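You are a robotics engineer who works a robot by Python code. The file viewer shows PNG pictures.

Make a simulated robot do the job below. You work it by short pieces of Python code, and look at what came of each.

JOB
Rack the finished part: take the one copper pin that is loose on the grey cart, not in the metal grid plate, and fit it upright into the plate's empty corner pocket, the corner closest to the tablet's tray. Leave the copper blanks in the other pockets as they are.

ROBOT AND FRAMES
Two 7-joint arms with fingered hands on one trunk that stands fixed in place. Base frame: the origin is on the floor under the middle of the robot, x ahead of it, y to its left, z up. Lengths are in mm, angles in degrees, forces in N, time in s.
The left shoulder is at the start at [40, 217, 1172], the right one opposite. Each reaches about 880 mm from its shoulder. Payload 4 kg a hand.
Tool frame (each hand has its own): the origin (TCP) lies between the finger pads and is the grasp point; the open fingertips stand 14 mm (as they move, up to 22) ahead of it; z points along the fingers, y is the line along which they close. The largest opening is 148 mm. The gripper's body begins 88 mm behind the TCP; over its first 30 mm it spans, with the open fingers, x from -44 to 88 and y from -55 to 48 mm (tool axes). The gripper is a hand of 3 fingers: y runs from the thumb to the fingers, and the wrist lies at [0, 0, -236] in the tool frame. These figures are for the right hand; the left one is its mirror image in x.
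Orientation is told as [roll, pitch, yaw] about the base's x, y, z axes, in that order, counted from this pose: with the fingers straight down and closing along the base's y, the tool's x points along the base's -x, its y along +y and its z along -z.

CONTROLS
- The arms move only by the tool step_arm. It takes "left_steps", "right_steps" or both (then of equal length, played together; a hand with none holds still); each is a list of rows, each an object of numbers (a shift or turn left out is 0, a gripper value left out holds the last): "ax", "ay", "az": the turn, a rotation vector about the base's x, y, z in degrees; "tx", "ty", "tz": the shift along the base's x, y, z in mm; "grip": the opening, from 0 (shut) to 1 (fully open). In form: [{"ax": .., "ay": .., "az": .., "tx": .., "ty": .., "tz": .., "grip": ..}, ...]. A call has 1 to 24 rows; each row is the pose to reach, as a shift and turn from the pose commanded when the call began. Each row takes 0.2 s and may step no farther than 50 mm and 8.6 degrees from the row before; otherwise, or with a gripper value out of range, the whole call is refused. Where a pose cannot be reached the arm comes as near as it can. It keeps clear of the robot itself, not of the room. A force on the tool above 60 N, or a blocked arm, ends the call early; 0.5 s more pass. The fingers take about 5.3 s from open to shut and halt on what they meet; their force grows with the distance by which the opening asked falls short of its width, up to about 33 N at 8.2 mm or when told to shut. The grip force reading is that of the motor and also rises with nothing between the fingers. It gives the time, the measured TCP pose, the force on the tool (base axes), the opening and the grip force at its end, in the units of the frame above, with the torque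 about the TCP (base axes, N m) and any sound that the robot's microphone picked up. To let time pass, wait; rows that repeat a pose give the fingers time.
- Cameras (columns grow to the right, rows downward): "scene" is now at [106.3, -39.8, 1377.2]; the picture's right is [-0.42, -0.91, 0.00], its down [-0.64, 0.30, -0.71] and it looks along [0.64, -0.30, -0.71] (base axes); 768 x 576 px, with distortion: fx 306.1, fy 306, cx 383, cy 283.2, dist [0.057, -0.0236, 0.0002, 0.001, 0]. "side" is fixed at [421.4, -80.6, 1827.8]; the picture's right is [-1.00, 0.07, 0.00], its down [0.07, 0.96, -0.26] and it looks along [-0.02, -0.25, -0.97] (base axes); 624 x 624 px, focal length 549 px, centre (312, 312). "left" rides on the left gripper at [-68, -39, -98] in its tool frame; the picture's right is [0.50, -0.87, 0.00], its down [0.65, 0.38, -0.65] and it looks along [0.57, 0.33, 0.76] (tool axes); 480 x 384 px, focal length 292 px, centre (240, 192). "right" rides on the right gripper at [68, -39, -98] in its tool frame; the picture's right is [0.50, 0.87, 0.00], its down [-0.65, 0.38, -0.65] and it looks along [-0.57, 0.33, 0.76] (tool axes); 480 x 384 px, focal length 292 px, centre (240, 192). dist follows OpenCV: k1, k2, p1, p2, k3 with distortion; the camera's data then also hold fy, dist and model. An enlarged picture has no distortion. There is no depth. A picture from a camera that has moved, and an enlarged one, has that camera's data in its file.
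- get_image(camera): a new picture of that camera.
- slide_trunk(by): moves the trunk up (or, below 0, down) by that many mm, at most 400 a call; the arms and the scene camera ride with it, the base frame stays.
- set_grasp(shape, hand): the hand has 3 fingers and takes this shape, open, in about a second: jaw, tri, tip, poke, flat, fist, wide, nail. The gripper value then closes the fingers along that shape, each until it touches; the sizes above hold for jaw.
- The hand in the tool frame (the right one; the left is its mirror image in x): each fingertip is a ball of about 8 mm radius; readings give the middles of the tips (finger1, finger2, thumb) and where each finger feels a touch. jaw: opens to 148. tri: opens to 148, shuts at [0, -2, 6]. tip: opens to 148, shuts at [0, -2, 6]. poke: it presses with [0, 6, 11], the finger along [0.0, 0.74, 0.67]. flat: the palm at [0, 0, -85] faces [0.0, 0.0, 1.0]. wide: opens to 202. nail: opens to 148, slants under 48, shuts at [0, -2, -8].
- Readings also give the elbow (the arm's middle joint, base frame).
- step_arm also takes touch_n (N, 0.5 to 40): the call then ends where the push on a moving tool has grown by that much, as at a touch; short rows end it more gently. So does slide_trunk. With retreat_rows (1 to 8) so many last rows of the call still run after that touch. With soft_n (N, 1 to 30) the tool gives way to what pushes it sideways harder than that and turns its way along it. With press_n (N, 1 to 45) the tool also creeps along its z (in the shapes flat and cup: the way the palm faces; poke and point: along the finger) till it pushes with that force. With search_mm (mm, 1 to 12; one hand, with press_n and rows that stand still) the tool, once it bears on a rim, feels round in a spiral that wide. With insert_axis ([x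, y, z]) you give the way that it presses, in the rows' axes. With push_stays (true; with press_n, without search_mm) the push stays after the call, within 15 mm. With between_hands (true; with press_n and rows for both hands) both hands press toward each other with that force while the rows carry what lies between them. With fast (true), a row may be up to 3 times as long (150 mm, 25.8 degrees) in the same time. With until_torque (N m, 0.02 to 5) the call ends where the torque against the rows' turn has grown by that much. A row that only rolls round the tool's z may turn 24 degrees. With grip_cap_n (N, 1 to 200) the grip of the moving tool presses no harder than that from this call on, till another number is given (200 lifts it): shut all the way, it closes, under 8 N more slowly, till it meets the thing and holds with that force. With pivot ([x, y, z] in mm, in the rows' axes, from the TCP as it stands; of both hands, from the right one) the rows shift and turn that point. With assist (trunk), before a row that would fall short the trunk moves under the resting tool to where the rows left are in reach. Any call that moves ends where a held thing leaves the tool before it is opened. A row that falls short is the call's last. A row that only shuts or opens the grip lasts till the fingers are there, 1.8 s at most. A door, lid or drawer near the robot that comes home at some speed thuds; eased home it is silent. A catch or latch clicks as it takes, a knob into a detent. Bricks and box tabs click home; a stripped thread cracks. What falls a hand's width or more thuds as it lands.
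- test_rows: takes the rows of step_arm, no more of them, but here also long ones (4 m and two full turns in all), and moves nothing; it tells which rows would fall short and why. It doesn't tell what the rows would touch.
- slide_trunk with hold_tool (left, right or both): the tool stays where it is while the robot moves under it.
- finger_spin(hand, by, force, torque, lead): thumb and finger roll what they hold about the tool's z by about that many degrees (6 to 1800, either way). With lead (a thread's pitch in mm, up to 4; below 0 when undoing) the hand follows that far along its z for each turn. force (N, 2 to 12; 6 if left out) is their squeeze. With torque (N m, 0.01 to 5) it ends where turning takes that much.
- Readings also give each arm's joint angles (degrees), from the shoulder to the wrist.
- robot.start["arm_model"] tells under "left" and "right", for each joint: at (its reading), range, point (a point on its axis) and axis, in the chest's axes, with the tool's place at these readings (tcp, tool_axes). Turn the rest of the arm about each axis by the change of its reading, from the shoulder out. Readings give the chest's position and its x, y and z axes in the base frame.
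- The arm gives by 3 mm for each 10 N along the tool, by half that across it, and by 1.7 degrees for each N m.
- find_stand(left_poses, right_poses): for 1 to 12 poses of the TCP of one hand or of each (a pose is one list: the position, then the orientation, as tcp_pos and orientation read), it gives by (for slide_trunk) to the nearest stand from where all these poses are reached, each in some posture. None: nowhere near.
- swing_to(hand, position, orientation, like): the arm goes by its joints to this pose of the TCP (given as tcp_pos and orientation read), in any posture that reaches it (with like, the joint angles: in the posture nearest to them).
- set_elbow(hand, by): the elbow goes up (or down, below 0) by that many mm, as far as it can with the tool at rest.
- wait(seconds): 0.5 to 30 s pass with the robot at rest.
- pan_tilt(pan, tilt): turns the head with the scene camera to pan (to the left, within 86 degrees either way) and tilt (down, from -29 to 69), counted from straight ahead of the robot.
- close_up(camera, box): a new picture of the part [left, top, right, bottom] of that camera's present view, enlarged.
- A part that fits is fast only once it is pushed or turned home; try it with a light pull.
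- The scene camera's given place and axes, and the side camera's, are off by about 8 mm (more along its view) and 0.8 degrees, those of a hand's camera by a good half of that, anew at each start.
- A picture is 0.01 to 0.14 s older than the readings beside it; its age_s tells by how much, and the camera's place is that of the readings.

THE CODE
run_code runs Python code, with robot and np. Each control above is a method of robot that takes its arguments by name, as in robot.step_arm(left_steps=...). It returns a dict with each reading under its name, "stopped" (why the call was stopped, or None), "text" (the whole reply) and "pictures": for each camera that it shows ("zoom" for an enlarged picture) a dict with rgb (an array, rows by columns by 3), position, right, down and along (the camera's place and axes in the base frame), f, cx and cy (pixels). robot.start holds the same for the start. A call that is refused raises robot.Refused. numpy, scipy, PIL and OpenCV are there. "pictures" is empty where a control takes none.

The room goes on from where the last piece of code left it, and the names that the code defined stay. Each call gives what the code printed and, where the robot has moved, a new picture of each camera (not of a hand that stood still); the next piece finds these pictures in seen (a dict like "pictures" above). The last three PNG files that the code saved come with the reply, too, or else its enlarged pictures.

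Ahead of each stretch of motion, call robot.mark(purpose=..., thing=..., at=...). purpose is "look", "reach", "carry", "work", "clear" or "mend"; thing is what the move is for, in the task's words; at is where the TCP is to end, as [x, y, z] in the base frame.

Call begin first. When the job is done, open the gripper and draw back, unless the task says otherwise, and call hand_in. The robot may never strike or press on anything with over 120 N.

Request:
begin()

```text
The code runs in /workdir/runs/start0.
time_s: 0.0
left_tcp_pos: [452.8, -13.8, 1134.6]
left_orientation: [0.1, 0.0, 0.0]
left_ft_force: [0.6, 0.0, 0.0]
left_wrist_torque: [0.03, 0.03, 0.0]
left_finger_gap: 148.0
left_gripper_force: 0.0
left_shape: jaw
left_fingertips: [[-71.3, 40.6, 6.0], [70.2, 41.1, 5.7], [0.2, -82.2, 6.3]]
left_joint angles: [120.1, 10.1, -95.5, 87.7, -96.8, 111.3, -49.6]
left_elbow: [353.7, 250.4, 1352.6]
right_tcp_pos: [165.6, -589.5, 1136.3]
right_orientation: [-0.1, 0.1, 0.0]
right_ft_force: [0.0, -0.2, -0.4]
right_wrist_torque: [-0.05, 0.01, 0.01]
right_finger_gap: 147.8
right_gripper_force: 0.0
right_shape: jaw
right_fingertips: [[70.5, 41.2, 5.7], [-71.4, 40.6, 5.6], [0.2, -82.3, 5.6]]
right_joint angles: [116.6, 20.6, 65.1, 106.5, 22.2, 118.3, -84.1]
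right_elbow: [332.4, -370.6, 1331.7]
trunk travel left (down, up): [-342.0, 163.0]
chest position: [4.6, -2.1, 1171.2]
chest axes: [[1.0, 0.0, -0.004], [0.0, 1.0, 0.0017], [0.004, -0.0017, 1.0]]
head pan, tilt: [-24.9, 44.7]
at 0 s; pictures: scene, right, left, side
```

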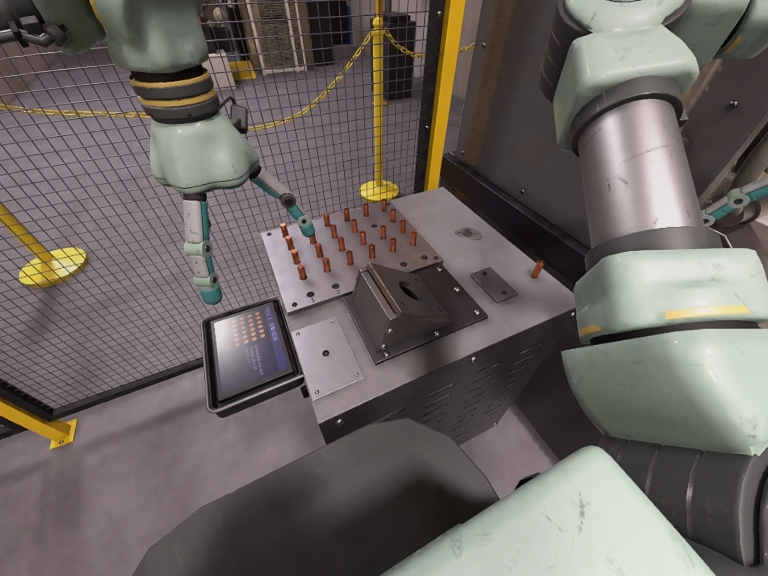

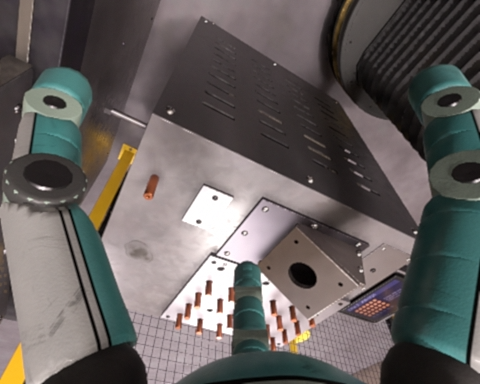

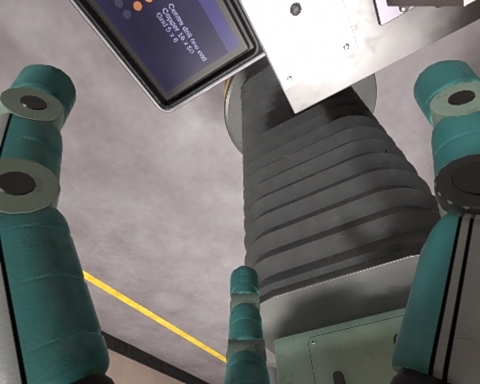

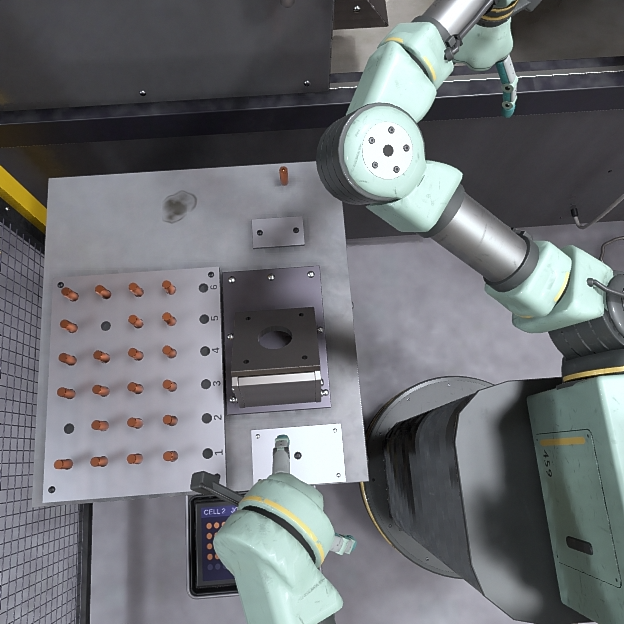

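```python
from PIL import Image
import cv2
print(robot.start.keys())
P0=robot.start['pictures']
for k,v in P0.items():
    print(k,{a:b for a,b in v.items() if a!='rgb'})
print(robot.start['arm_model'])
def cu(cam,box,name):
    r=robot.close_up(camera=cam,box=box)
    p=r['pictures']['zoom']
    Image.fromarray(p['rgb']).save(name+'.png')
    print(name,p['rgb'].shape,{a:b for a,b in p.items() if a!='rgb'})
    return p
z1=cu('side',[140,380,260,500],'z1')
z2=cu('side',[230,140,334,244],'z2')
z3=cu('scene',[260,190,460,340],'z3')
```

```text
dict_keys(['stopped', 'text', 'time_s', 'left_tcp_pos', 'left_orientation', 'left_ft_force', 'left_wrist_torque', 'left_finger_gap', 'left_gripper_force', 'left_shape', 'left_fingertips', 'left_joint angles', 'left_elbow', 'right_tcp_pos', 'right_orientation', 'right_ft_force', 'right_wrist_torque', 'right_finger_gap', 'right_gripper_force', 'right_shape', 'right_fingertips', 'right_joint angles', 'right_elbow', 'trunk travel left (down, up)', 'chest position', 'chest axes', 'head pan, tilt', 'pictures', 'arm_model'])
scene {'position': array([ 106.3,  -39.8, 1377.2]), 'right': array([-4.213e-01, -9.069e-01,  1.000e-04]), 'down': array([-0.6409,  0.2976, -0.7076]), 'along': array([ 0.6417, -0.2982, -0.7066]), 'f': 306.1, 'cx': 383.0, 'cy': 283.2, 'fy': 306.0, 'dist': array([ 0.057 , -0.0236,  0.0002,  0.001 ,  0.    ]), 'model': 'radial', 'age_s': 0.055}
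right {'position': array([  96.1, -627.6, 1235.6]), 'right': array([-4.996e-01,  8.662e-01, -7.000e-04]), 'down': array([0.6562, 0.3791, 0.6524]), 'along': array([ 0.5655,  0.3255, -0.7579]), 'f': 292.0, 'cx': 240.0, 'cy': 192.0, 'age_s': 0.052}
left {'position': array([ 521. ,  -54.7, 1233.7]), 'right': array([-0.4991, -0.8665, -0.0014]), 'down': array([-0.6547,  0.376 ,  0.6558]), 'along': array([-0.5677,  0.3282, -0.7549]), 'f': 292.0, 'cx': 240.0, 'cy': 192.0, 'age_s': 0.047}
side {'position': array([ 421.4,  -80.6, 1827.8]), 'right': array([-0.9974,  0.0717,  0.    ]), 'down': array([ 0.0694,  0.9644, -0.2552]), 'along': array([-0.0183, -0.2546, -0.9669]), 'f': 548.6, 'cx': 312.0, 'cy': 312.0, 'age_s': 0.083}
{'left': {'at': [120.08, 10.06, -95.54, 87.7, -96.81, 111.27, -49.64], 'range': [[-66.0, 170.0], [-23.0, 147.0], [-147.0, 147.0], [2.0, 144.0], [-164.0, 164.0], [-164.0, 164.0], [-172.0, 172.0]], 'point': [[35.3, 148.4, 0.7], [35.3, 218.6, 0.6], [128.4, 237.8, 55.0], [351.7, 253.2, 182.1], [397.7, 173.3, 199.4], [441.7, -10.4, 204.3], [442.1, -10.5, 149.3]], 'axis': [[0.0, -1.0, 0.0017], [-0.5047, 0.0015, 0.8633], [-0.85, -0.1756, -0.4966], [0.4877, 0.0935, -0.868], [-0.2328, 0.9722, -0.0261], [0.5569, 0.6613, 0.5026], [-0.0073, 0.0025, 1.0]], 'slides': [False, False, False, False, False, False, False], 'tcp': [443.4, -11.0, -31.4], 'tool_axes': [[-1.0, -0.0003, -0.0073], [-0.0003, 1.0, -0.0025], [0.0073, -0.0025, -1.0]]}, 'right': {'at': [116.58, 20.58, 65.06, 106.53, 22.19, 118.33, -84.07], 'range': [[-66.0, 170.0], [-23.0, 147.0], [-147.0, 147.0], [2.0, 144.0], [-164.0, 164.0], [-164.0, 164.0], [-172.0, 172.0]], 'point': [[35.3, -144.4, 1.2], [35.3, -214.5, 1.3], [126.8, -253.0, 47.7], [326.2, -368.1, 162.8], [284.6, -448.9, 186.3], [153.8, -583.7, 205.9], [154.2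, -584.0, 150.9]], 'axis': [[0.0, -1.0, 0.0017], [0.451, -0.0015, -0.8925], [0.8356, -0.3507, 0.4228], [0.2767, -0.3963, -0.8755], [-0.6927, -0.7137, 0.1042], [0.0932, -0.8636, -0.4955], [0.007, -0.0046, -1.0]], 'slides': [False, False, False, False, False, False, False], 'tcp': [155.4, -584.8, -29.7], 'tool_axes': [[-1.0, -0.0002, -0.007], [-0.0002, 1.0, -0.0046], [0.007, -0.0046, -1.0]]}}
z1 (624, 624, 3) {'position': array([ 421.4,  -80.6, 1827.8]), 'right': array([-0.9974,  0.0717,  0.    ]), 'down': array([ 0.0694,  0.9644, -0.2552]), 'along': array([-0.0183, -0.2546, -0.9669]), 'f': 2852.6, 'cx': 894.4, 'cy': -353.6, 'age_s': 0.083}
z2 (624, 624, 3) {'position': array([ 421.4,  -80.6, 1827.8]), 'right': array([-0.9974,  0.0717,  0.    ]), 'down': array([ 0.0694,  0.9644, -0.2552]), 'along': array([-0.0183, -0.2546, -0.9669]), 'f': 3291.5, 'cx': 492.0, 'cy': 1032.0, 'age_s': 0.083}
z3 (576, 768, 3) {'position': array([ 106.3,  -39.8, 1377.2]), 'right': array([-4.213e-01, -9.069e-01,  1.000e-04]), 'down': array([-0.6409,  0.2976, -0.7076]), 'along': array([ 0.6417, -0.2982, -0.7066]), 'f': 1179.4, 'cx': 471.3, 'cy': 357.4, 'age_s': 0.055}
at 0 s; pictures: z1.png, z2.png, z3.png
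```

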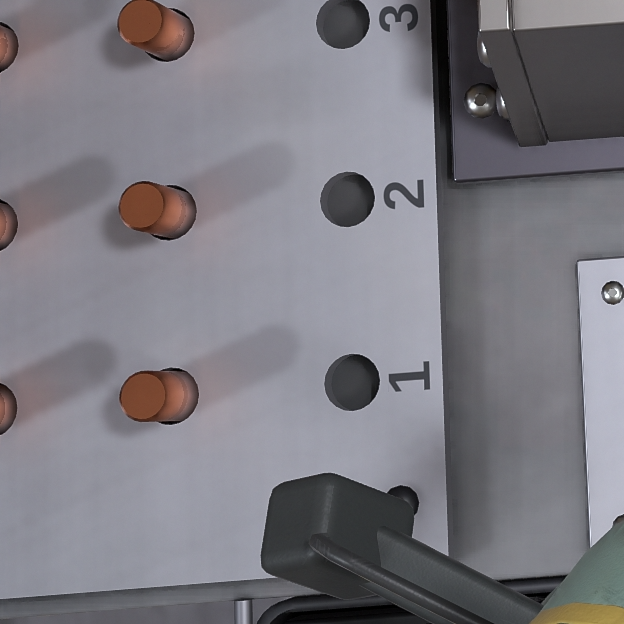

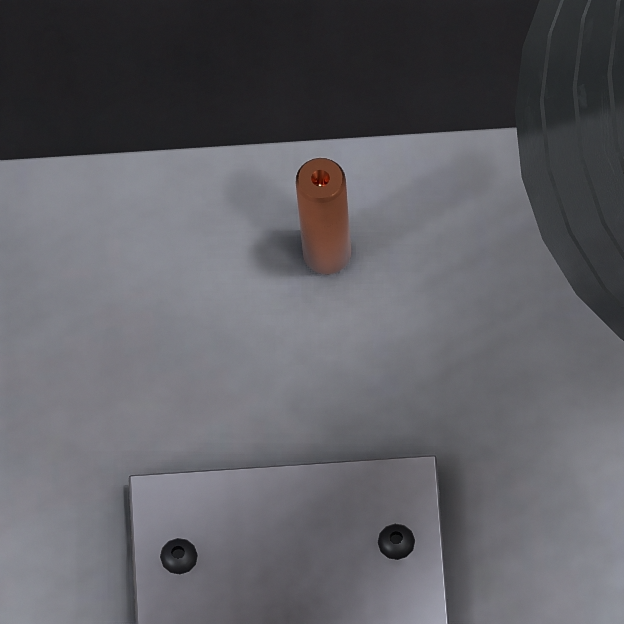

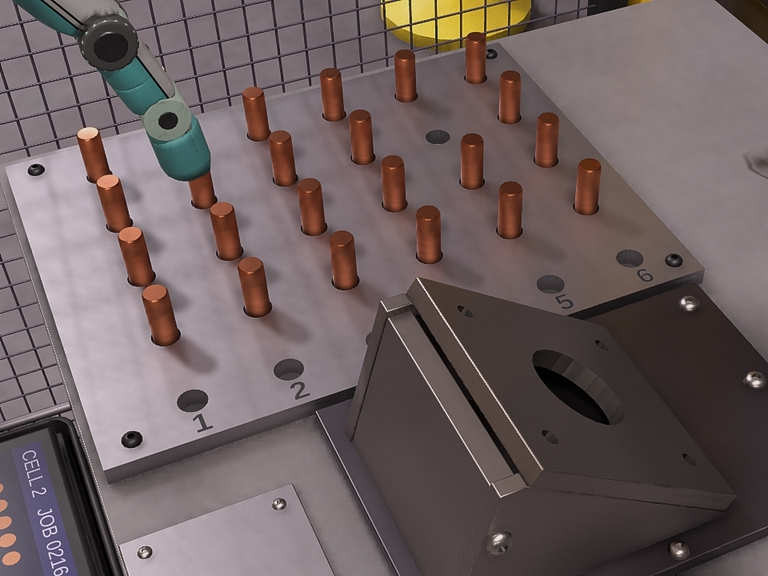

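```python
z4=cu('scene',[470,220,598,316],'z4')
z5=cu('right',[120,150,240,246],'z5')
z6=cu('scene',[190,280,390,430],'z6')
```

```text
z4 (576, 768, 3) {'position': array([ 106.3,  -39.8, 1377.2]), 'right': array([-4.213e-01, -9.069e-01,  1.000e-04]), 'down': array([-0.6409,  0.2976, -0.7076]), 'along': array([ 0.6417, -0.2982, -0.7066]), 'f': 1847.7, 'cx': -510.5, 'cy': 379.1, 'age_s': 0.055}
z5 (384, 480, 3) {'position': array([  96.1, -627.6, 1235.6]), 'right': array([-4.996e-01,  8.662e-01, -7.000e-04]), 'down': array([0.6562, 0.3791, 0.6524]), 'along': array([ 0.5655,  0.3255, -0.7579]), 'f': 1168.1, 'cx': 480.0, 'cy': 168.0, 'age_s': 0.052}
z6 (576, 768, 3) {'position': array([ 106.3,  -39.8, 1377.2]), 'right': array([-4.213e-01, -9.069e-01,  1.000e-04]), 'down': array([-0.6409,  0.2976, -0.7076]), 'along': array([ 0.6417, -0.2982, -0.7066]), 'f': 1188.6, 'cx': 738.9, 'cy': 12.4, 'age_s': 0.055}
at 0 s; pictures: z4.png, z5.png, z6.png
```

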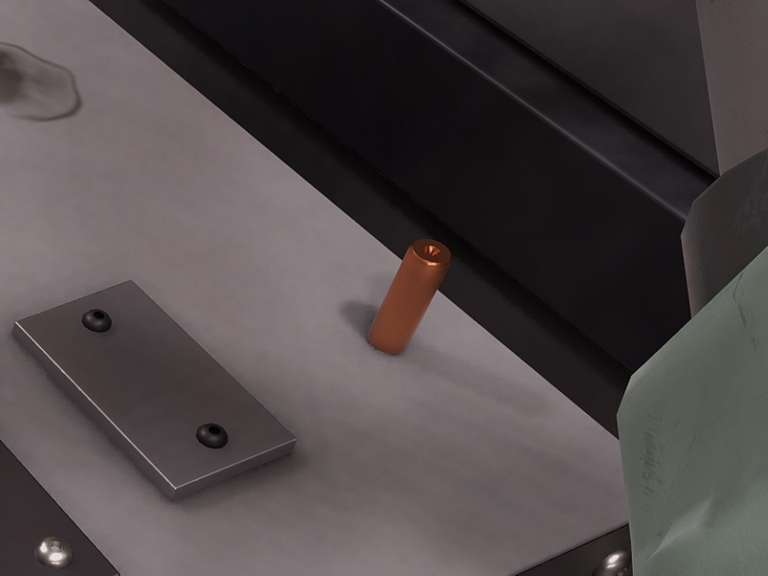

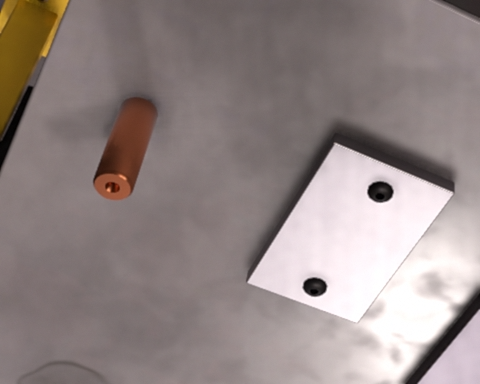

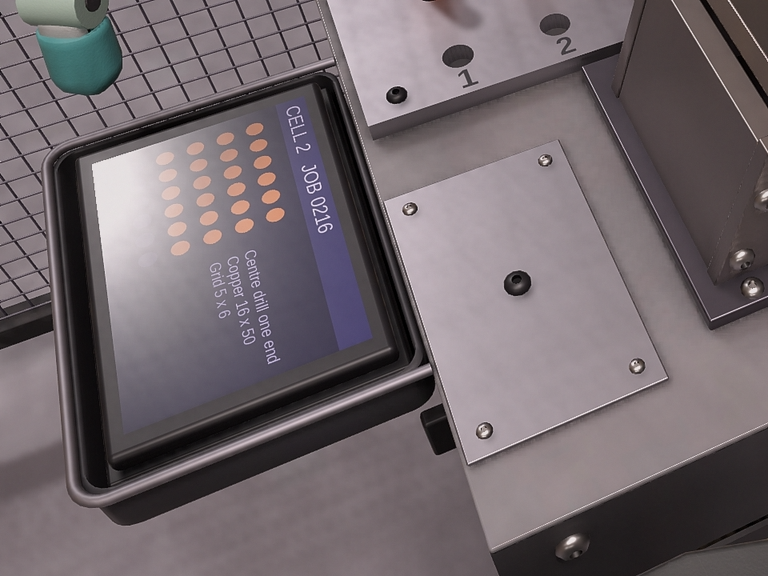

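```python
z7=cu('side',[20,150,380,510],'z7')
z8=cu('right',[150,170,400,370],'z8')
z9=cu('left',[90,0,390,240],'z9')
```

```text
z7 (624, 624, 3) {'position': array([ 421.4,  -80.6, 1827.8]), 'right': array([-0.9974,  0.0717,  0.    ]), 'down': array([ 0.0694,  0.9644, -0.2552]), 'along': array([-0.0183, -0.2546, -0.9669]), 'f': 950.9, 'cx': 506.1, 'cy': 280.8, 'age_s': 0.083}
z8 (384, 480, 3) {'position': array([  96.1, -627.6, 1235.6]), 'right': array([-4.996e-01,  8.662e-01, -7.000e-04]), 'down': array([0.6562, 0.3791, 0.6524]), 'along': array([ 0.5655,  0.3255, -0.7579]), 'f': 560.7, 'cx': 172.8, 'cy': 42.2, 'age_s': 0.052}
z9 (384, 480, 3) {'position': array([ 521. ,  -54.7, 1233.7]), 'right': array([-0.4991, -0.8665, -0.0014]), 'down': array([-0.6547,  0.376 ,  0.6558]), 'along': array([-0.5677,  0.3282, -0.7549]), 'f': 467.2, 'cx': 240.0, 'cy': 307.2, 'age_s': 0.047}
at 0 s; pictures: z7.png, z8.png, z9.png
```

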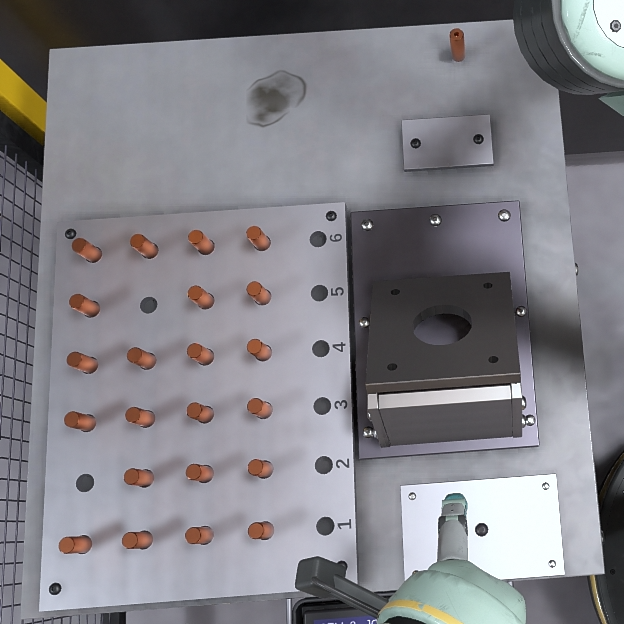

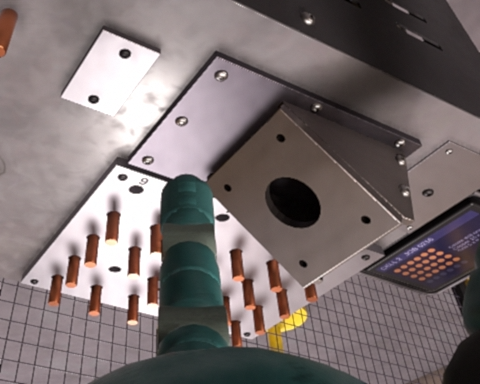

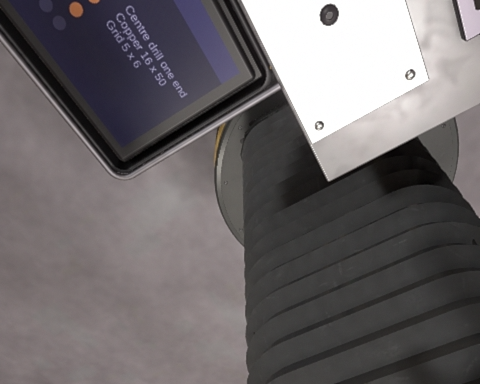

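```python
from scipy.spatial.transform import Rotation as Rot
from scipy.optimize import least_squares
np.set_printoptions(precision=2,suppress=True,linewidth=150)
def ray(p,uv):
    d=p['along']+p['right']*(uv[0]-p['cx'])/p['f']+p['down']*(uv[1]-p['cy'])/p['f']
    return np.array(p['position'],float),d/np.linalg.norm(d)
def tri(obs):
    A=np.zeros((3,3));b=np.zeros(3)
    for p,uv in obs:
        o,d=ray(p,uv);M=np.eye(3)-np.outer(d,d);A+=M;b+=M@o
    X=np.linalg.solve(A,b)
    return X,[np.linalg.norm(np.cross(X-ray(p,uv)[0],ray(p,uv)[1])) for p,uv in obs]
def onz(p,uv,z):
    o,d=ray(p,uv);return o+d*(z-o[2])/d[2]
def proj(p,X):
    d=np.array(X)-p['position'];z=d@p['along']
    return np.array([p['cx']+p['f']*(d@p['right'])/z,p['cy']+p['f']*(d@p['down'])/z])
L={
'pintop':[(z2,(320.5,178)),(z4,(431.5,251)),(z5,(113,186))],
'sA':[(z2,(178,553)),(z4,(98,315)),(z5,(315,290))],
'sB':[(z2,(396,538)),(z4,(215,430)),(z5,(380,194))],
'cA':[(z2,(130,476)),(z4,(131,280)),(z5,(247.5,282))],
'cB':[(z2,(435,456.5)),(z4,(297,439)),(z5,(335,142))],
'h1':[(z1,(352,382)),(z3,(192,401))],
'h2':[(z1,(347.5,199)),(z3,(288.5,369))],
'h5':[(z7,(319.5,293)),(z3,(550.5,284))],
'h6':[(z7,(318,239)),(z3,(630,258)),(z8,(136,189))],
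'h5b':[(z7,(148.5,305)),(z3,(437.5,137)),(z8,(115,269))],
'sC':[(z7,(481.5,530)),(z6,(516,279)),(z9,(329.5,15))],
'sD':[(z7,(552.5,563.5)),(z6,(484.5,430)),(z9,(319,125.5))],
'sE':[(z7,(545.5,486)),(z6,(637,366)),(z9,(410,75))],
'cart':[(z7,(604,574)),(z6,(490,551)),(z9,(329,181))],
'p1top':[(z1,(142.5,396)),(z3,(154.5,293))],
'p2top':[(z1,(142,206)),(z3,(250,265))],
'fixA':[(z7,(366,383)),(z3,(416,278)),(z8,(305,287))],
'fixB':[(z7,(520,373)),(z3,(543,470)),(z8,(402,220))],
}
for k,o in L.items():
    X,e=tri(o);print(k,X,np.round(e,1))
```

```text
pintop [ 438.37 -602.34  898.94] [2.5 8.8 9. ]
sA [ 491.78 -495.32  861.21] [2.9 9.5 9.4]
sB [ 422.31 -496.27  860.28] [2.4 8.9 9.1]
cA [ 506.03 -524.18  857.88] [3.  9.3 9.3]
cB [ 408.03 -525.08  856.54] [2.3 8.6 8.9]
h1 [596.17 -93.94 876.61] [4.7 4.7]
h2 [ 596.34 -152.48  877.62] [4.4 4.4]
h5 [ 597.   -327.65  878.88] [3.8 3.8]
h6 [ 600.35 -391.17  863.01] [ 3.7 10.   9.5]
h5b [ 777.65 -330.33  865.43] [ 4.7 11.1 10. ]
sC [443.64 -79.02 871.6 ] [5.2 3.4 2.2]
sD [377.54 -43.05 866.6 ] [4.9 3.5 1.5]
sE [ 378.12 -116.31  865.52] [5.4 2.9 2.8]
cart [327.82 -30.26 860.9 ] [4.2 3.9 1. ]
p1top [654.29 -93.67 913.37] [4.7 4.7]
p2top [ 654.25 -151.93  913.97] [4.5 4.5]
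fixA [ 540.15 -215.56  959.93] [5.9 9.2 9.4]
fixB [ 397.85 -216.91  956.01] [4.4 8.7 9.5]
at 0 s; pictures: none, as the robot has not moved
```

```python
z10=cu('right',[150,240,240,312],'z10')
z11=cu('right',[320,230,420,310],'z11')
z12=cu('side',[210,255,340,385],'z12')
```

```text
z10 (384, 480, 3) {'position': array([  96.1, -627.6, 1235.6]), 'right': array([-0.5 ,  0.87, -0.  ]), 'down': array([0.66, 0.38, 0.65]), 'along': array([ 0.57,  0.33, -0.76]), 'f': 1557.5, 'cx': 480.0, 'cy': -256.0, 'age_s': 0.052}
z11 (384, 480, 3) {'position': array([  96.1, -627.6, 1235.6]), 'right': array([-0.5 ,  0.87, -0.  ]), 'down': array([0.66, 0.38, 0.65]), 'along': array([ 0.57,  0.33, -0.76]), 'f': 1401.7, 'cx': -384.0, 'cy': -182.4, 'age_s': 0.052}
z12 (624, 624, 3) {'position': array([ 421.4,  -80.6, 1827.8]), 'right': array([-1.  ,  0.07,  0.  ]), 'down': array([ 0.07,  0.96, -0.26]), 'along': array([-0.02, -0.25, -0.97]), 'f': 2633.2, 'cx': 489.6, 'cy': 273.6, 'age_s': 0.083}
at 0 s; pictures: z10.png, z11.png, z12.png
```

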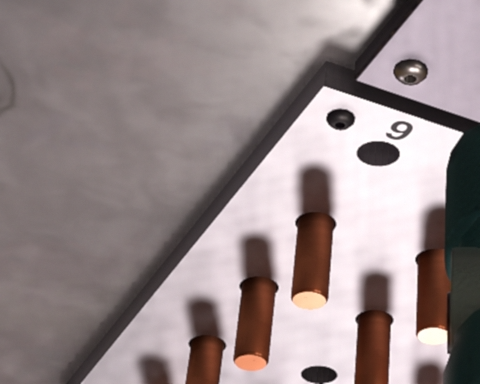

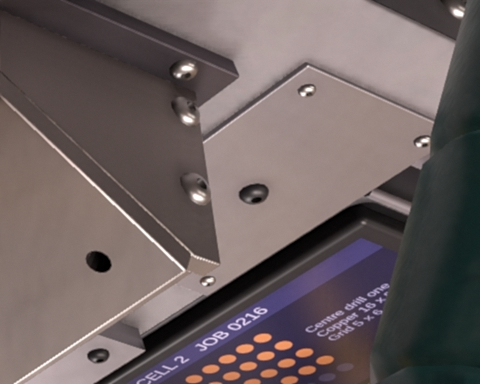

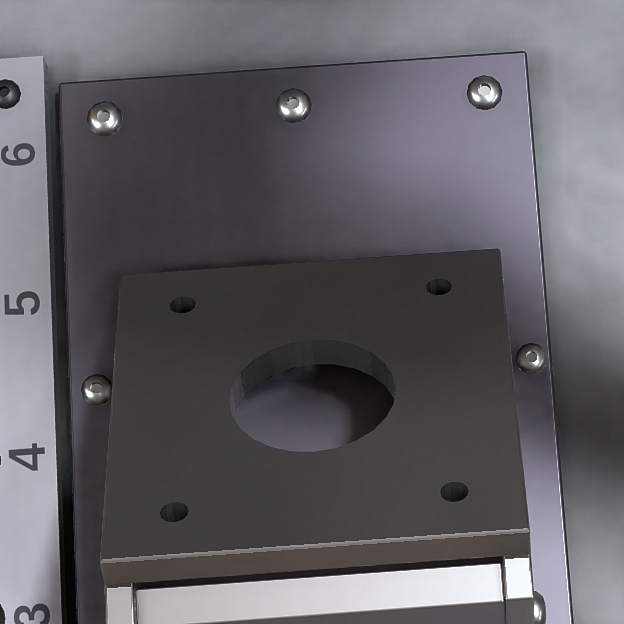

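```python
R0=np.diag([-1.,1,-1])
def Rt(o): return Rot.from_euler('xyz',o,degrees=True).as_matrix()@R0
def ori(R): return Rot.from_matrix(R@R0.T).as_euler('xyz',degrees=True)
for p in (z1,z2,z7,z12): p['cam']='side'
for p in (z3,z4,z6): p['cam']='scene'
for p in (z5,z8,z10,z11): p['cam']='right'
z9['cam']='left'
L['h6']=[(z7,(318,239)),(z3,(630,258)),(z10,(378,153.5))]
L['h5b']=[(z7,(148.5,305)),(z3,(437.5,137)),(z10,(319,374.5))]
L['gc6']=[(z12,(43,56)),(z3,(705,269)),(z10,(323.5,86))]
L['sC'].append((z11,(255,198)))
L['sE'].append((z11,(307,91)))
L['sD'].append((z11,(422,142)))
L['sF']=[(z7,(412,496)),(z6,(545,160)),(z1,(612,293))]
L['sG']=[(z6,(409.5,209)),(z11,(208,281))]
L['wcE']=[(z7,(555,474.5)),(z6,(667.5,378)),(z9,(428.5,78)),(z11,(307,65))]
L['fixA']=[(z12,(102,559)),(z3,(416,278)),(z8,(305,287))]
L['fixB']=[(z12,(528,530)),(z3,(543,470)),(z11,(185,270))]
L['fh1']=[(z12,(454,491)),(z3,(549.5,437)),(z11,(98,261.5))]
L['fh2']=[(z12,(174,511.5)),(z3,(465,311.5)),(z8,(303.5,263.5))]
L['fh3']=[(z12,(182.5,304.5)),(z3,(601,344.5)),(z8,(227.5,188))]
L['fh4']=[(z12,(439,286.5)),(z3,(688.5,459)),(z8,(280.5,138.5))]
L['p6top']=[(z7,(254,233.5)),(z3,(589,164.5)),(z10,(309.5,299.5))]
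cams=['scene','side','right','left']
def corr(p,e):
    # e: shift (cam axes), turn (cam axes, deg)
    A=np.array([p['right'],p['down'],p['along']]).T
    q=dict(p);q['position']=p['position']+A@e[:3]
    B=A@Rot.from_rotvec(np.radians(e[3:])).as_matrix()
    q['right'],q['down'],q['along']=B.T
    return q
level=[['h1','h2','h5','h6','h5b','gc6'],['sA','sB'],['cA','cB'],['sD','sE','sF','sG'],['p1top','p2top','p6top'],['fixA','fixB'],['fh1','fh2'],['fh3','fh4']]
def BA(L,extra=None,verbose=True):
    ks=list(L);x0=np.concatenate([np.zeros(6*len(cams))]+[tri(L[k])[0] for k in ks])
    def un(x): return {c:x[6*i:6*i+6] for i,c in enumerate(cams)},{k:x[6*len(cams)+3*i:6*len(cams)+3*i+3] for i,k in enumerate(ks)}
    def res(x):
        E,X=un(x);r=[]
        for c in cams:
            s=1 if c in('scene','side','scene2') else .55
            r+=list(E[c]/(s*np.array([4,4,7,.5,.5,.5])))
        cache={}
        for k in ks:
            for p,uv in L[k]:
                if id(p) not in cache: cache[id(p)]=corr(p,E[p['cam']])
                r+=list((proj(cache[id(p)],X[k])-uv)/max(0.7,p['f']/1500))
        for g in level:
            zs=np.array([X[k][2] for k in g if k in X]);r+=list((zs-zs.mean())/0.2)
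        if extra: r+=list(extra(E,X))
        return np.array(r)
    s=least_squares(res,x0,loss='soft_l1',f_scale=2)
    E,X=un(s.x);sd=np.sqrt(np.diag(np.linalg.inv(s.jac.T@s.jac)));SE,SX=un(sd)
    if verbose:
        for c in cams: print(c,E[c],SE[c])
        for k in ks: print(k,X[k],SX[k],[round(float(np.linalg.norm(proj(corr(p,E[p['cam']]),X[k])-uv)),1) for p,uv in L[k]])
    return E,X
E,X=BA(L)
```

```text
scene [ 4.52  2.71  1.78 -1.11  0.19  0.11] [2.27 2.26 2.72 0.15 0.17 0.15]
side [ 2.39  4.44 -0.57 -0.09  0.33 -0.12] [3.16 3.12 3.89 0.18 0.21 0.18]
right [-1.08  1.6  -2.1   0.15  0.29  0.21] [1.99 2.17 2.73 0.12 0.17 0.15]
left [-0.4  -0.51  0.94  0.05 -0.22  0.2 ] [2.02 1.96 2.58 0.25 0.26 0.25]
pintop [ 430.24 -599.98  894.03] [2.49 2.53 2.88] [0.9, 0.4, 0.1]
sA [ 483.43 -492.97  856.1 ] [2.49 2.33 2.94] [0.2, 0.9, 0.3]
sB [ 413.97 -493.69  856.06] [2.32 2.25 2.94] [1.1, 1.0, 0.6]
cA [ 497.63 -521.85  852.45] [2.58 2.42 2.97] [0.9, 0.5, 0.4]
cB [ 399.71 -522.46  852.38] [2.33 2.3  2.97] [0.9, 0.2, 0.2]
h1 [590.92 -91.95 857.95] [2.73 2.5  3.01] [0.8, 0.2]
h2 [ 591.26 -151.51  857.96] [2.7  2.38 3.01] [0.4, 0.2]
h5 [ 591.56 -329.58  857.95] [2.7  2.3  3.01] [0.1, 0.1]
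h6 [ 591.86 -389.01  857.97] [2.71 2.33 3.  ] [0.1, 0.2, 0.3]
h5b [ 769.72 -328.88  857.97] [3.46 2.63 3.02] [0.1, 0.2, 0.4]
sC [438.23 -77.68 851.21] [2.32 2.29 3.02] [0.5, 0.7, 0.1, 0.5]
sD [370.51 -40.47 848.45] [2.27 2.36 3.  ] [0.6, 0.2, 0.7, 0.6]
sE [ 370.56 -115.54  848.43] [2.21 2.19 2.99] [0.2, 0.4, 0.5, 0.4]
cart [319.39 -27.05 844.2 ] [2.28 2.38 3.1 ] [0.4, 0.2, 0.6]
p1top [650.63 -92.02 893.91] [2.88 2.57 2.91] [0.2, 0.1]
p2top [ 650.55 -151.25  893.91] [2.85 2.46 2.91] [0.3, 0.1]
fixA [ 533.14 -213.65  955.67] [2.37 2.18 2.59] [3.2, 0.5, 1.1]
fixB [ 391.15 -214.6   955.62] [2.05 1.99 2.57] [0.6, 0.4, 0.3]
gc6 [ 562.21 -428.54  857.92] [2.63 2.33 3.  ] [0.5, 0.8, 0.6]
sF [ 505.26 -115.17  848.44] [2.49 2.34 3.  ] [0.2, 0.1, 0.5]
sG [504.85 -39.81 848.45] [2.58 2.52 3.01] [0.1, 0.1]
wcE [ 359.83 -126.8   846.14] [2.2  2.17 2.96] [0.5, 0.3, 1.0, 0.7]
fh1 [ 415.03 -231.25  944.4 ] [2.09 2.   2.61] [0.2, 0.2, 0.1]
fh2 [ 509.82 -230.9   944.44] [2.3  2.12 2.62] [0.4, 0.2, 0.5]
fh3 [ 510.4  -319.08  881.25] [2.4  2.14 2.84] [0.7, 0.2, 0.1]
fh4 [ 415.5  -319.24  881.24] [2.18 2.02 2.83] [1.3, 0.4, 0.4]
p6top [ 651.29 -388.3   893.92] [2.89 2.41 2.9 ] [0.6, 0.2, 0.4]
at 0 s; pictures: none, as the robot has not moved
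```

```python
z13=cu('side',[100,0,400,300],'z13');z13['cam']='side'
z14=cu('scene',[400,0,768,300],'z14');z14['cam']='scene'
z15=cu('right',[0,0,300,240],'z15');z15['cam']='right'
```

```text
z13 (624, 624, 3) {'position': array([ 421.4,  -80.6, 1827.8]), 'right': array([-1.  ,  0.07,  0.  ]), 'down': array([ 0.07,  0.96, -0.26]), 'along': array([-0.02, -0.25, -0.97]), 'f': 1141.1, 'cx': 441.0, 'cy': 649.0, 'age_s': 0.083}
z14 (576, 768, 3) {'position': array([ 106.3,  -39.8, 1377.2]), 'right': array([-0.42, -0.91,  0.  ]), 'down': array([-0.64,  0.3 , -0.71]), 'along': array([ 0.64, -0.3 , -0.71]), 'f': 588.2, 'cx': 6.5, 'cy': 543.7, 'age_s': 0.055}
z15 (384, 480, 3) {'position': array([  96.1, -627.6, 1235.6]), 'right': array([-0.5 ,  0.87, -0.  ]), 'down': array([0.66, 0.38, 0.65]), 'along': array([ 0.57,  0.33, -0.76]), 'f': 467.2, 'cx': 384.0, 'cy': 307.2, 'age_s': 0.052}
at 0 s; pictures: z13.png, z14.png, z15.png
```

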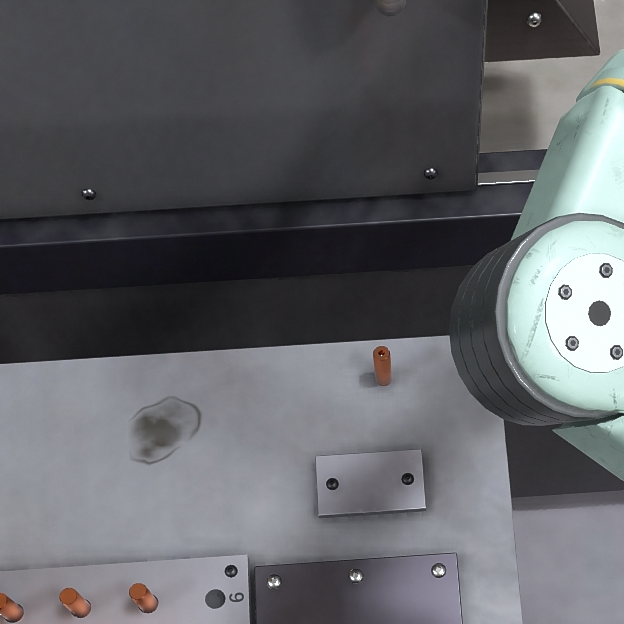

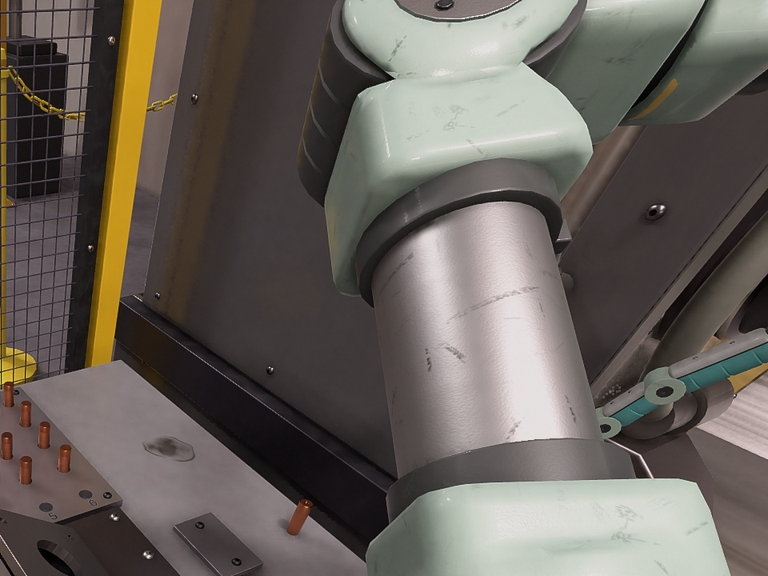

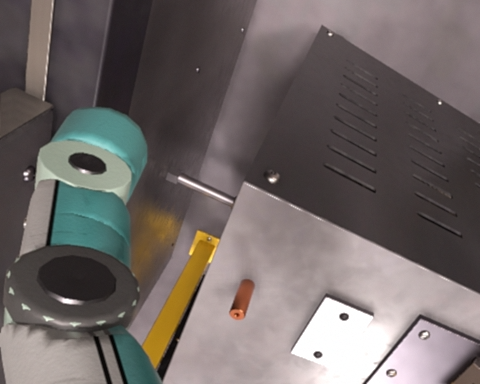

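```python
C=lambda p:corr(p,E[p['cam']])
print('door screw',tri([(C(z13),(88.5,193)),(C(z14),(270,370))]))
print('handle?',tri([(C(z13),(391,3)),(C(z14),(566,280))]))
print('cart edge',onz(C(z13),(380,339),844))
print('rail', [onz(C(z13),(380,224),z) for z in (800,850,900)])
print(robot.find_stand(right_poses=[[430,-600,888,0,0,0],[591,-92,890,0,0,0],[560,-300,1030,0,0,0]]))
rp=np.array(robot.start['right_tcp_pos'])
def row(d,rv=(0,0,0),g=None):
    r=dict(tx=float(d[0]),ty=float(d[1]),tz=float(d[2]),ax=float(rv[0]),ay=float(rv[1]),az=float(rv[2]))
    if g is not None:r['grip']=float(g)
    return r
for yaw in (0,30,60,90):
    t=robot.test_rows(right_steps=[row(np.array(q)-rp,(0,0,yaw)) for q in ([430,-600,960],[430,-600,888],[430,-600,1030],[591,-92,1030],[591,-92,888])])
    print(yaw,t['text'])
z16=cu('scene',[130,130,350,310],'z16')
```

```text
door screw (array([ 697.71, -789.63,  888.77]), [np.float64(0.2999321441931911), np.float64(0.2999321441928646)])
handle? (array([ 395.83, -749.79, 1144.81]), [np.float64(10.704151071003809), np.float64(10.704151071003945)])
cart edge [ 431.49 -643.33  844.  ]
rail [array([ 424.42, -800.47,  800.  ]), array([ 424.18, -765.21,  850.  ]), array([ 423.93, -729.95,  900.  ])]
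{'stopped': None, 'text': 'by: 0.0', 'by': 0.0, 'pictures': {}}
0 right hand would fall short: row 4, 5 (row 4: the arm would meet the robot's body; short by 183.0 mm and 0.0 degrees; another posture of the arm reaches the last pose; with assist the robot looks for a place from which the rows are in reach)
right fingertips at the last pose, as now bent (base frame): [[518.0, -49.0, 884.0], [660.0, -49.0, 884.0], [589.0, -172.0, 884.0]]
30 right hand would fall short: row 4, 5 (row 4: the arm would meet the robot's body; short by 179.0 mm and 0.0 degrees; another posture of the arm reaches the last pose; with assist the robot looks for a place from which the rows are in reach)
right fingertips at the last pose, as now bent (base frame): [[507.0, -90.0, 884.0], [630.0, -19.0, 884.0], [630.0, -161.0, 884.0]]
60 right hand would fall short: row 4, 5 (row 4: the arm would meet the robot's body; short by 183.0 mm and 0.0 degrees; another posture of the arm reaches the last pose; with assist the robot looks for a place from which the rows are in reach)
right fingertips at the last pose, as now bent (base frame): [[518.0, -131.0, 884.0], [589.0, -8.0, 884.0], [660.0, -131.0, 884.0]]
90 right hand would fall short: row 4, 5 (row 4: the arm would meet the robot's body; short by 176.0 mm and 0.0 degrees; another posture of the arm reaches the last pose; with assist the robot looks for a place from which the rows are in reach)
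right fingertips at the last pose, as now bent (base frame): [[548.0, -161.0, 884.0], [548.0, -19.0, 884.0], [671.0, -90.0, 884.0]]
z16 (576, 768, 3) {'position': array([ 106.3,  -39.8, 1377.2]), 'right': array([-0.42, -0.91,  0.  ]), 'down': array([-0.64,  0.3 , -0.71]), 'along': array([ 0.64, -0.3 , -0.71]), 'f': 990.2, 'cx': 836.0, 'cy': 489.3, 'age_s': 0.055}
at 0 s; pictures: scene, side, z16.png
```

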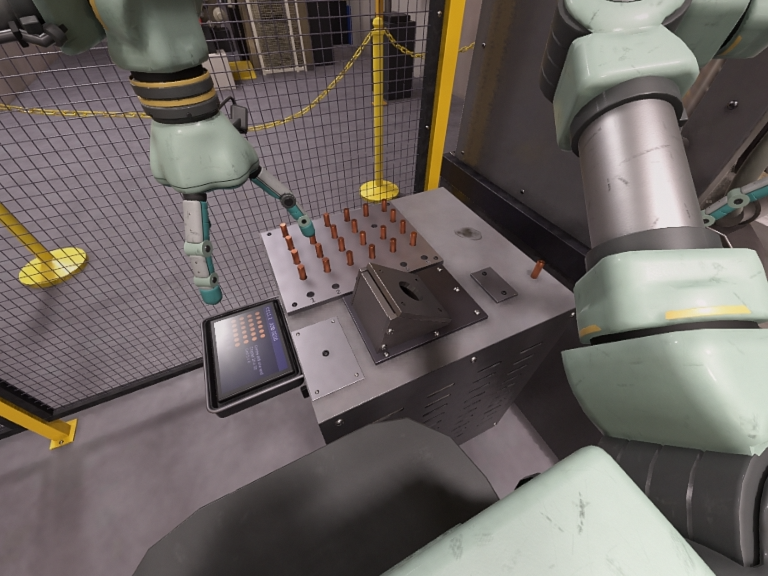

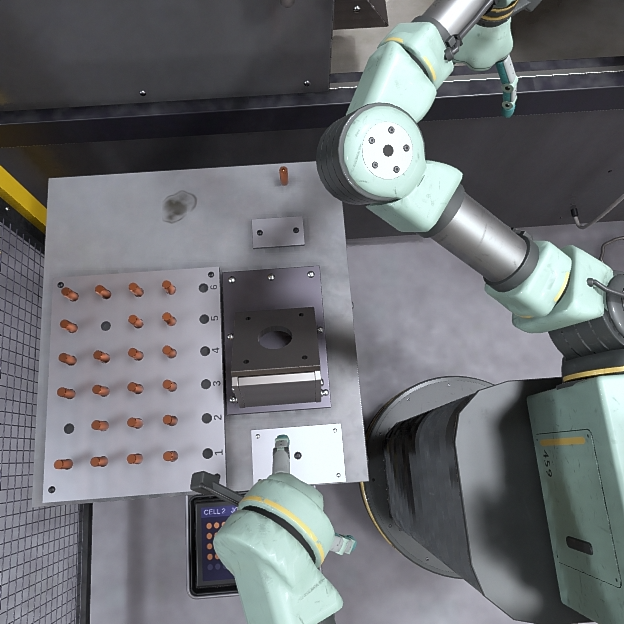

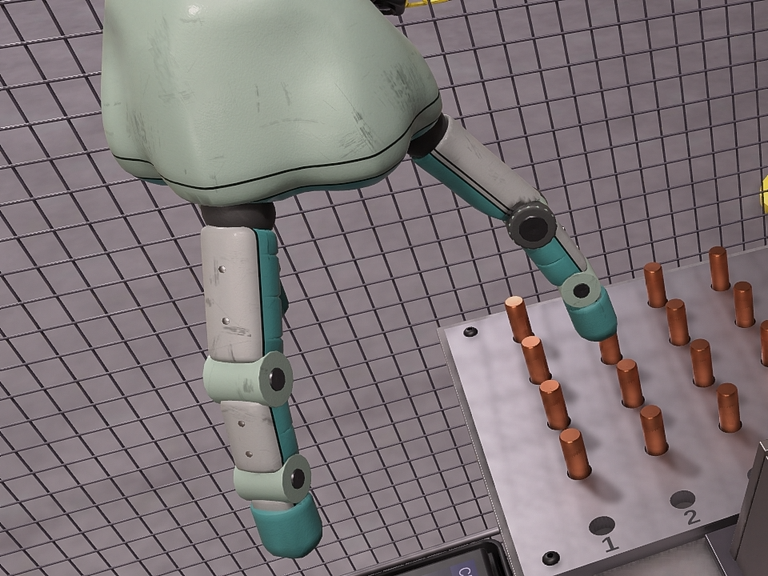

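```python
for yaw in (0,30,60):
  for ld in ([0,200,0],[-30,260,0]):
    qs=([380,-600,1050],[430,-600,960],[430,-600,888],[430,-600,1030],[591,-92,1030],[591,-92,888])
    t=robot.test_rows(right_steps=[row(np.array(q)-rp,(0,0,yaw)) for q in qs],left_steps=[row(ld) for q in qs])
    print(yaw,ld,t['text'])
print(t.keys())
```

```text
0 [0, 200, 0] right hand would fall short: row 5, 6 (row 5: the arm would meet the robot's body; short by 181.0 mm and 0.0 degrees; another posture of the arm reaches the last pose; with assist the robot looks for a place from which the rows are in reach)
left fingertips at the last pose, as now bent (base frame): [[522.0, 227.0, 1130.0], [380.0, 227.0, 1130.0], [451.0, 104.0, 1130.0]]
right fingertips at the last pose, as now bent (base frame): [[518.0, -49.0, 884.0], [660.0, -49.0, 884.0], [589.0, -172.0, 884.0]]
0 [-30, 260, 0] right hand would fall short: row 5, 6 (row 5: the arm would meet the robot's body; short by 181.0 mm and 0.0 degrees; another posture of the arm reaches the last pose; with assist the robot looks for a place from which the rows are in reach)
left fingertips at the last pose, as now bent (base frame): [[492.0, 287.0, 1130.0], [350.0, 287.0, 1130.0], [421.0, 164.0, 1130.0]]
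right fingertips at the last pose, as now bent (base frame): [[518.0, -49.0, 884.0], [660.0, -49.0, 884.0], [589.0, -172.0, 884.0]]
30 [0, 200, 0] right hand would fall short: row 5, 6 (row 5: the arm would meet the robot's body; short by 182.0 mm and 0.0 degrees; another posture of the arm reaches the last pose; with assist the robot looks for a place from which the rows are in reach)
left fingertips at the last pose, as now bent (base frame): [[522.0, 227.0, 1130.0], [380.0, 227.0, 1130.0], [451.0, 104.0, 1130.0]]
right fingertips at the last pose, as now bent (base frame): [[507.0, -90.0, 884.0], [630.0, -19.0, 884.0], [630.0, -161.0, 884.0]]
30 [-30, 260, 0] right hand would fall short: row 5, 6 (row 5: the arm would meet the robot's body; short by 174.0 mm and 0.0 degrees; another posture of the arm reaches the last pose; with assist the robot looks for a place from which the rows are in reach)
left fingertips at the last pose, as now bent (base frame): [[492.0, 287.0, 1130.0], [350.0, 287.0, 1130.0], [421.0, 164.0, 1130.0]]
right fingertips at the last pose, as now bent (base frame): [[507.0, -90.0, 884.0], [630.0, -19.0, 884.0], [630.0, -161.0, 884.0]]
60 [0, 200, 0] right hand would fall short: row 5, 6 (row 5: the arm would meet the robot's body; short by 180.0 mm and 0.0 degrees; another posture of the arm reaches the last pose; with assist the robot looks for a place from which the rows are in reach)
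left fingertips at the last pose, as now bent (base frame): [[522.0, 227.0, 1130.0], [380.0, 227.0, 1130.0], [451.0, 104.0, 1130.0]]
right fingertips at the last pose, as now bent (base frame): [[518.0, -131.0, 884.0], [589.0, -8.0, 884.0], [660.0, -131.0, 884.0]]
60 [-30, 260, 0] right hand would fall short: row 5, 6 (row 5: the arm would meet the robot's body; short by 180.0 mm and 0.0 degrees; another posture of the arm reaches the last pose; with assist the robot looks for a place from which the rows are in reach)
left fingertips at the last pose, as now bent (base frame): [[492.0, 287.0, 1130.0], [350.0, 287.0, 1130.0], [421.0, 164.0, 1130.0]]
right fingertips at the last pose, as now bent (base frame): [[518.0, -131.0, 884.0], [589.0, -8.0, 884.0], [660.0, -131.0, 884.0]]
dict_keys(['stopped', 'text', 'right hand would fall short', 'left fingertips at the last pose, as now bent (base frame)', 'right fingertips at the last pose, as now bent (base frame)', 'pictures'])
at 0 s; pictures: scene, side
```

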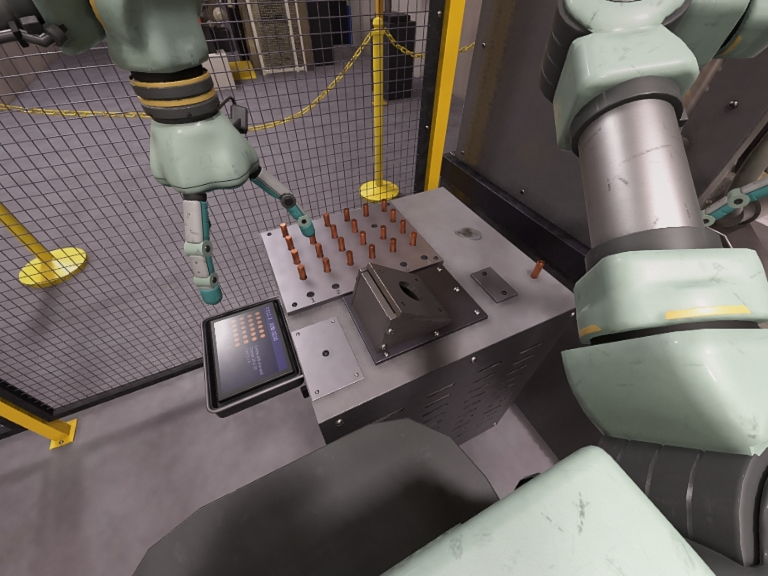

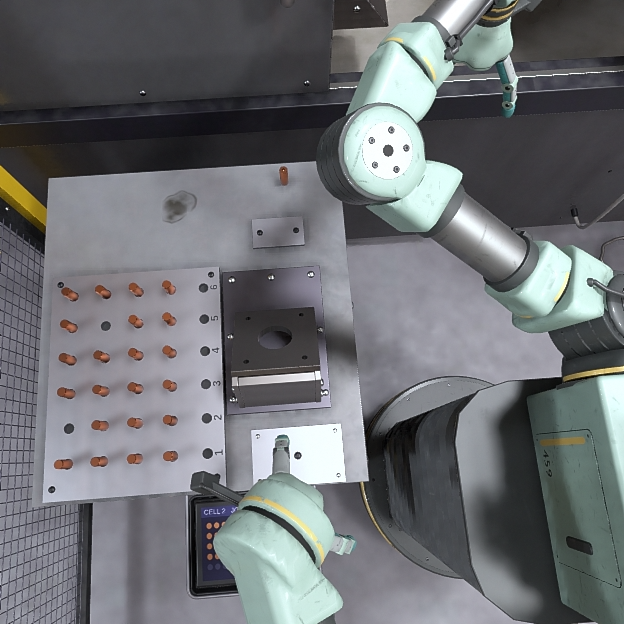

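```python
AM=robot.start['arm_model']
def fk(hand,q,st=robot.start):
    m=AM[hand];T=np.eye(4);pts=[]
    for i in range(7):
        p=np.array(m['point'][i]);a=np.array(m['axis'][i]);a=a/np.linalg.norm(a)
        pts.append(T[:3,:3]@p+T[:3,3])
        Ri=Rot.from_rotvec(a*np.radians(q[i]-m['at'][i])).as_matrix()
        Ti=np.eye(4);Ti[:3,:3]=Ri;Ti[:3,3]=p-Ri@p;T=T@Ti
    cp=np.array(st['chest position']);cA=np.array(st['chest axes']).T
    tcp=cp+cA@(T[:3,:3]@np.array(m['tcp'])+T[:3,3])
    R=cA@T[:3,:3]@np.array(m['tool_axes']).T
    return tcp,R,[cp+cA@p for p in pts]
q0=np.array(robot.start['right_joint angles'])
print(fk('right',q0))
def ik(hand,pos,R,q,w=0.02,j3=None):
    rg=np.array(AM[hand]['range'])
    def f(x):
        t,Rx,_=fk(hand,x)
        r=list(t-pos)+list(np.degrees(Rot.from_matrix(Rx@R.T).as_rotvec())*5)+list((x-q)*w)
        return r
    s=least_squares(f,np.clip(q,rg[:,0]+.1,rg[:,1]-.1),bounds=(rg[:,0],rg[:,1]))
    return s.x,np.linalg.norm(s.fun[:6])
q=q0.copy();prev=rp
for w in ([380,-600,1050],[430,-600,888],[430,-600,1030],[480,-440,1030],[536,-265,1030],[591,-92,1030],[591,-92,888]):
    for s in np.linspace(0,1,6)[1:]:
        q,e=ik('right',prev+(np.array(w)-prev)*s,Rt([0,0,0]),q)
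    prev=np.array(w);print(w,q,round(e,1),fk('right',q)[2][3])
for tgt in ([591,-92,1030],[591,-92,900],[680,-92,1000],[450,-92,1030],[450,-92,800],[591,-92,750]):
    t=robot.test_rows(right_steps=[row(np.array(q)-rp) for q in ([430,-600,888],[430,-600,tgt[2]],tgt)])
    print(tgt,t['text'].split('\n')[0])
```

```text
(array([ 159.88, -586.97, 1139.75]), array([[-1., -0.,  0.],
       [-0.,  1., -0.],
       [-0., -0., -1.]]), [array([  39.9 , -146.5 , 1172.01]), array([  39.91, -216.6 , 1171.99]), array([ 131.56, -255.22, 1217.99]), array([ 331.35, -370.6 , 1332.13]), array([ 289.87, -451.47, 1355.59]), array([ 159.2 , -586.38, 1375.36]), array([ 159.39, -586.56, 1320.35])])
[380, -600, 1050] [ 94.07  13.93  72.84  82.9   37.27 135.47 -58.42] 0.0 [ 385.98 -332.37 1205.58]
[430, -600, 888] [ 69.51  14.43  71.72  75.08  66.11 134.62 -42.6 ] 0.0 [ 367.89 -335.23 1059.55]
[430, -600, 1030] [ 90.27  14.68  71.36  73.06  42.93 137.88 -49.35] 0.0 [ 385.95 -336.67 1183.26]
[480, -440, 1030] [ 88.62  -9.04  70.22  89.62  36.7  141.25 -44.95] 0.0 [ 405.17 -187.09 1173.44]
[536, -265, 1030] [ 83.03 -23.    59.14  82.1   26.59 164.   -39.14] 22.8 [ 385.49  -97.62 1145.34]
[591, -92, 1030] [ 85.65 -23.    40.63  39.2   57.62 164.    10.66] 44.6 [ 384.48  -91.91 1168.66]
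[591, -92, 888] [ 57.05 -23.    17.01  65.95  75.02 164.    10.02] 8.2 [ 340.55  -82.01 1011.41]
[591, -92, 1030] right hand would fall short: row 3 (row 3: the arm would meet the robot's body; short by 206.0 mm and 0.0 degrees; another posture of the arm reaches the last pose; with assist the robot looks for a place from which the rows are in reach)
[591, -92, 900] right hand would fall short: row 3 (row 3: the arm would meet the robot's body; short by 146.0 mm and 0.0 degrees; another posture of the arm reaches the last pose; with assist the robot looks for a place from which the rows are in reach)
[680, -92, 1000] right hand would fall short: row 3 (row 3: the arm would meet the other arm; short by 56.0 mm and 0.0 degrees; no clear posture reaches the last pose from here; it does with the tool turned by [0.0, -15.0, 0.0] degrees about the base axes; with assist the robot looks for a place from which the rows are in reach)
[450, -92, 1030] right hand would fall short: row 3 (row 3: the arm would meet the robot's body; short by 232.0 mm and 0.0 degrees; the last pose is in reach with the trunk moved by -300.0 mm; with assist the robot looks for a place from which the rows are in reach)
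[450, -92, 800] right hand would fall short: row 3 (row 3: the arm would meet the other arm; short by 172.0 mm and 0.0 degrees; another posture of the arm reaches the last pose; with assist the robot looks for a place from which the rows are in reach)
[591, -92, 750] every row is in reach
at 0 s; pictures: scene, side
```

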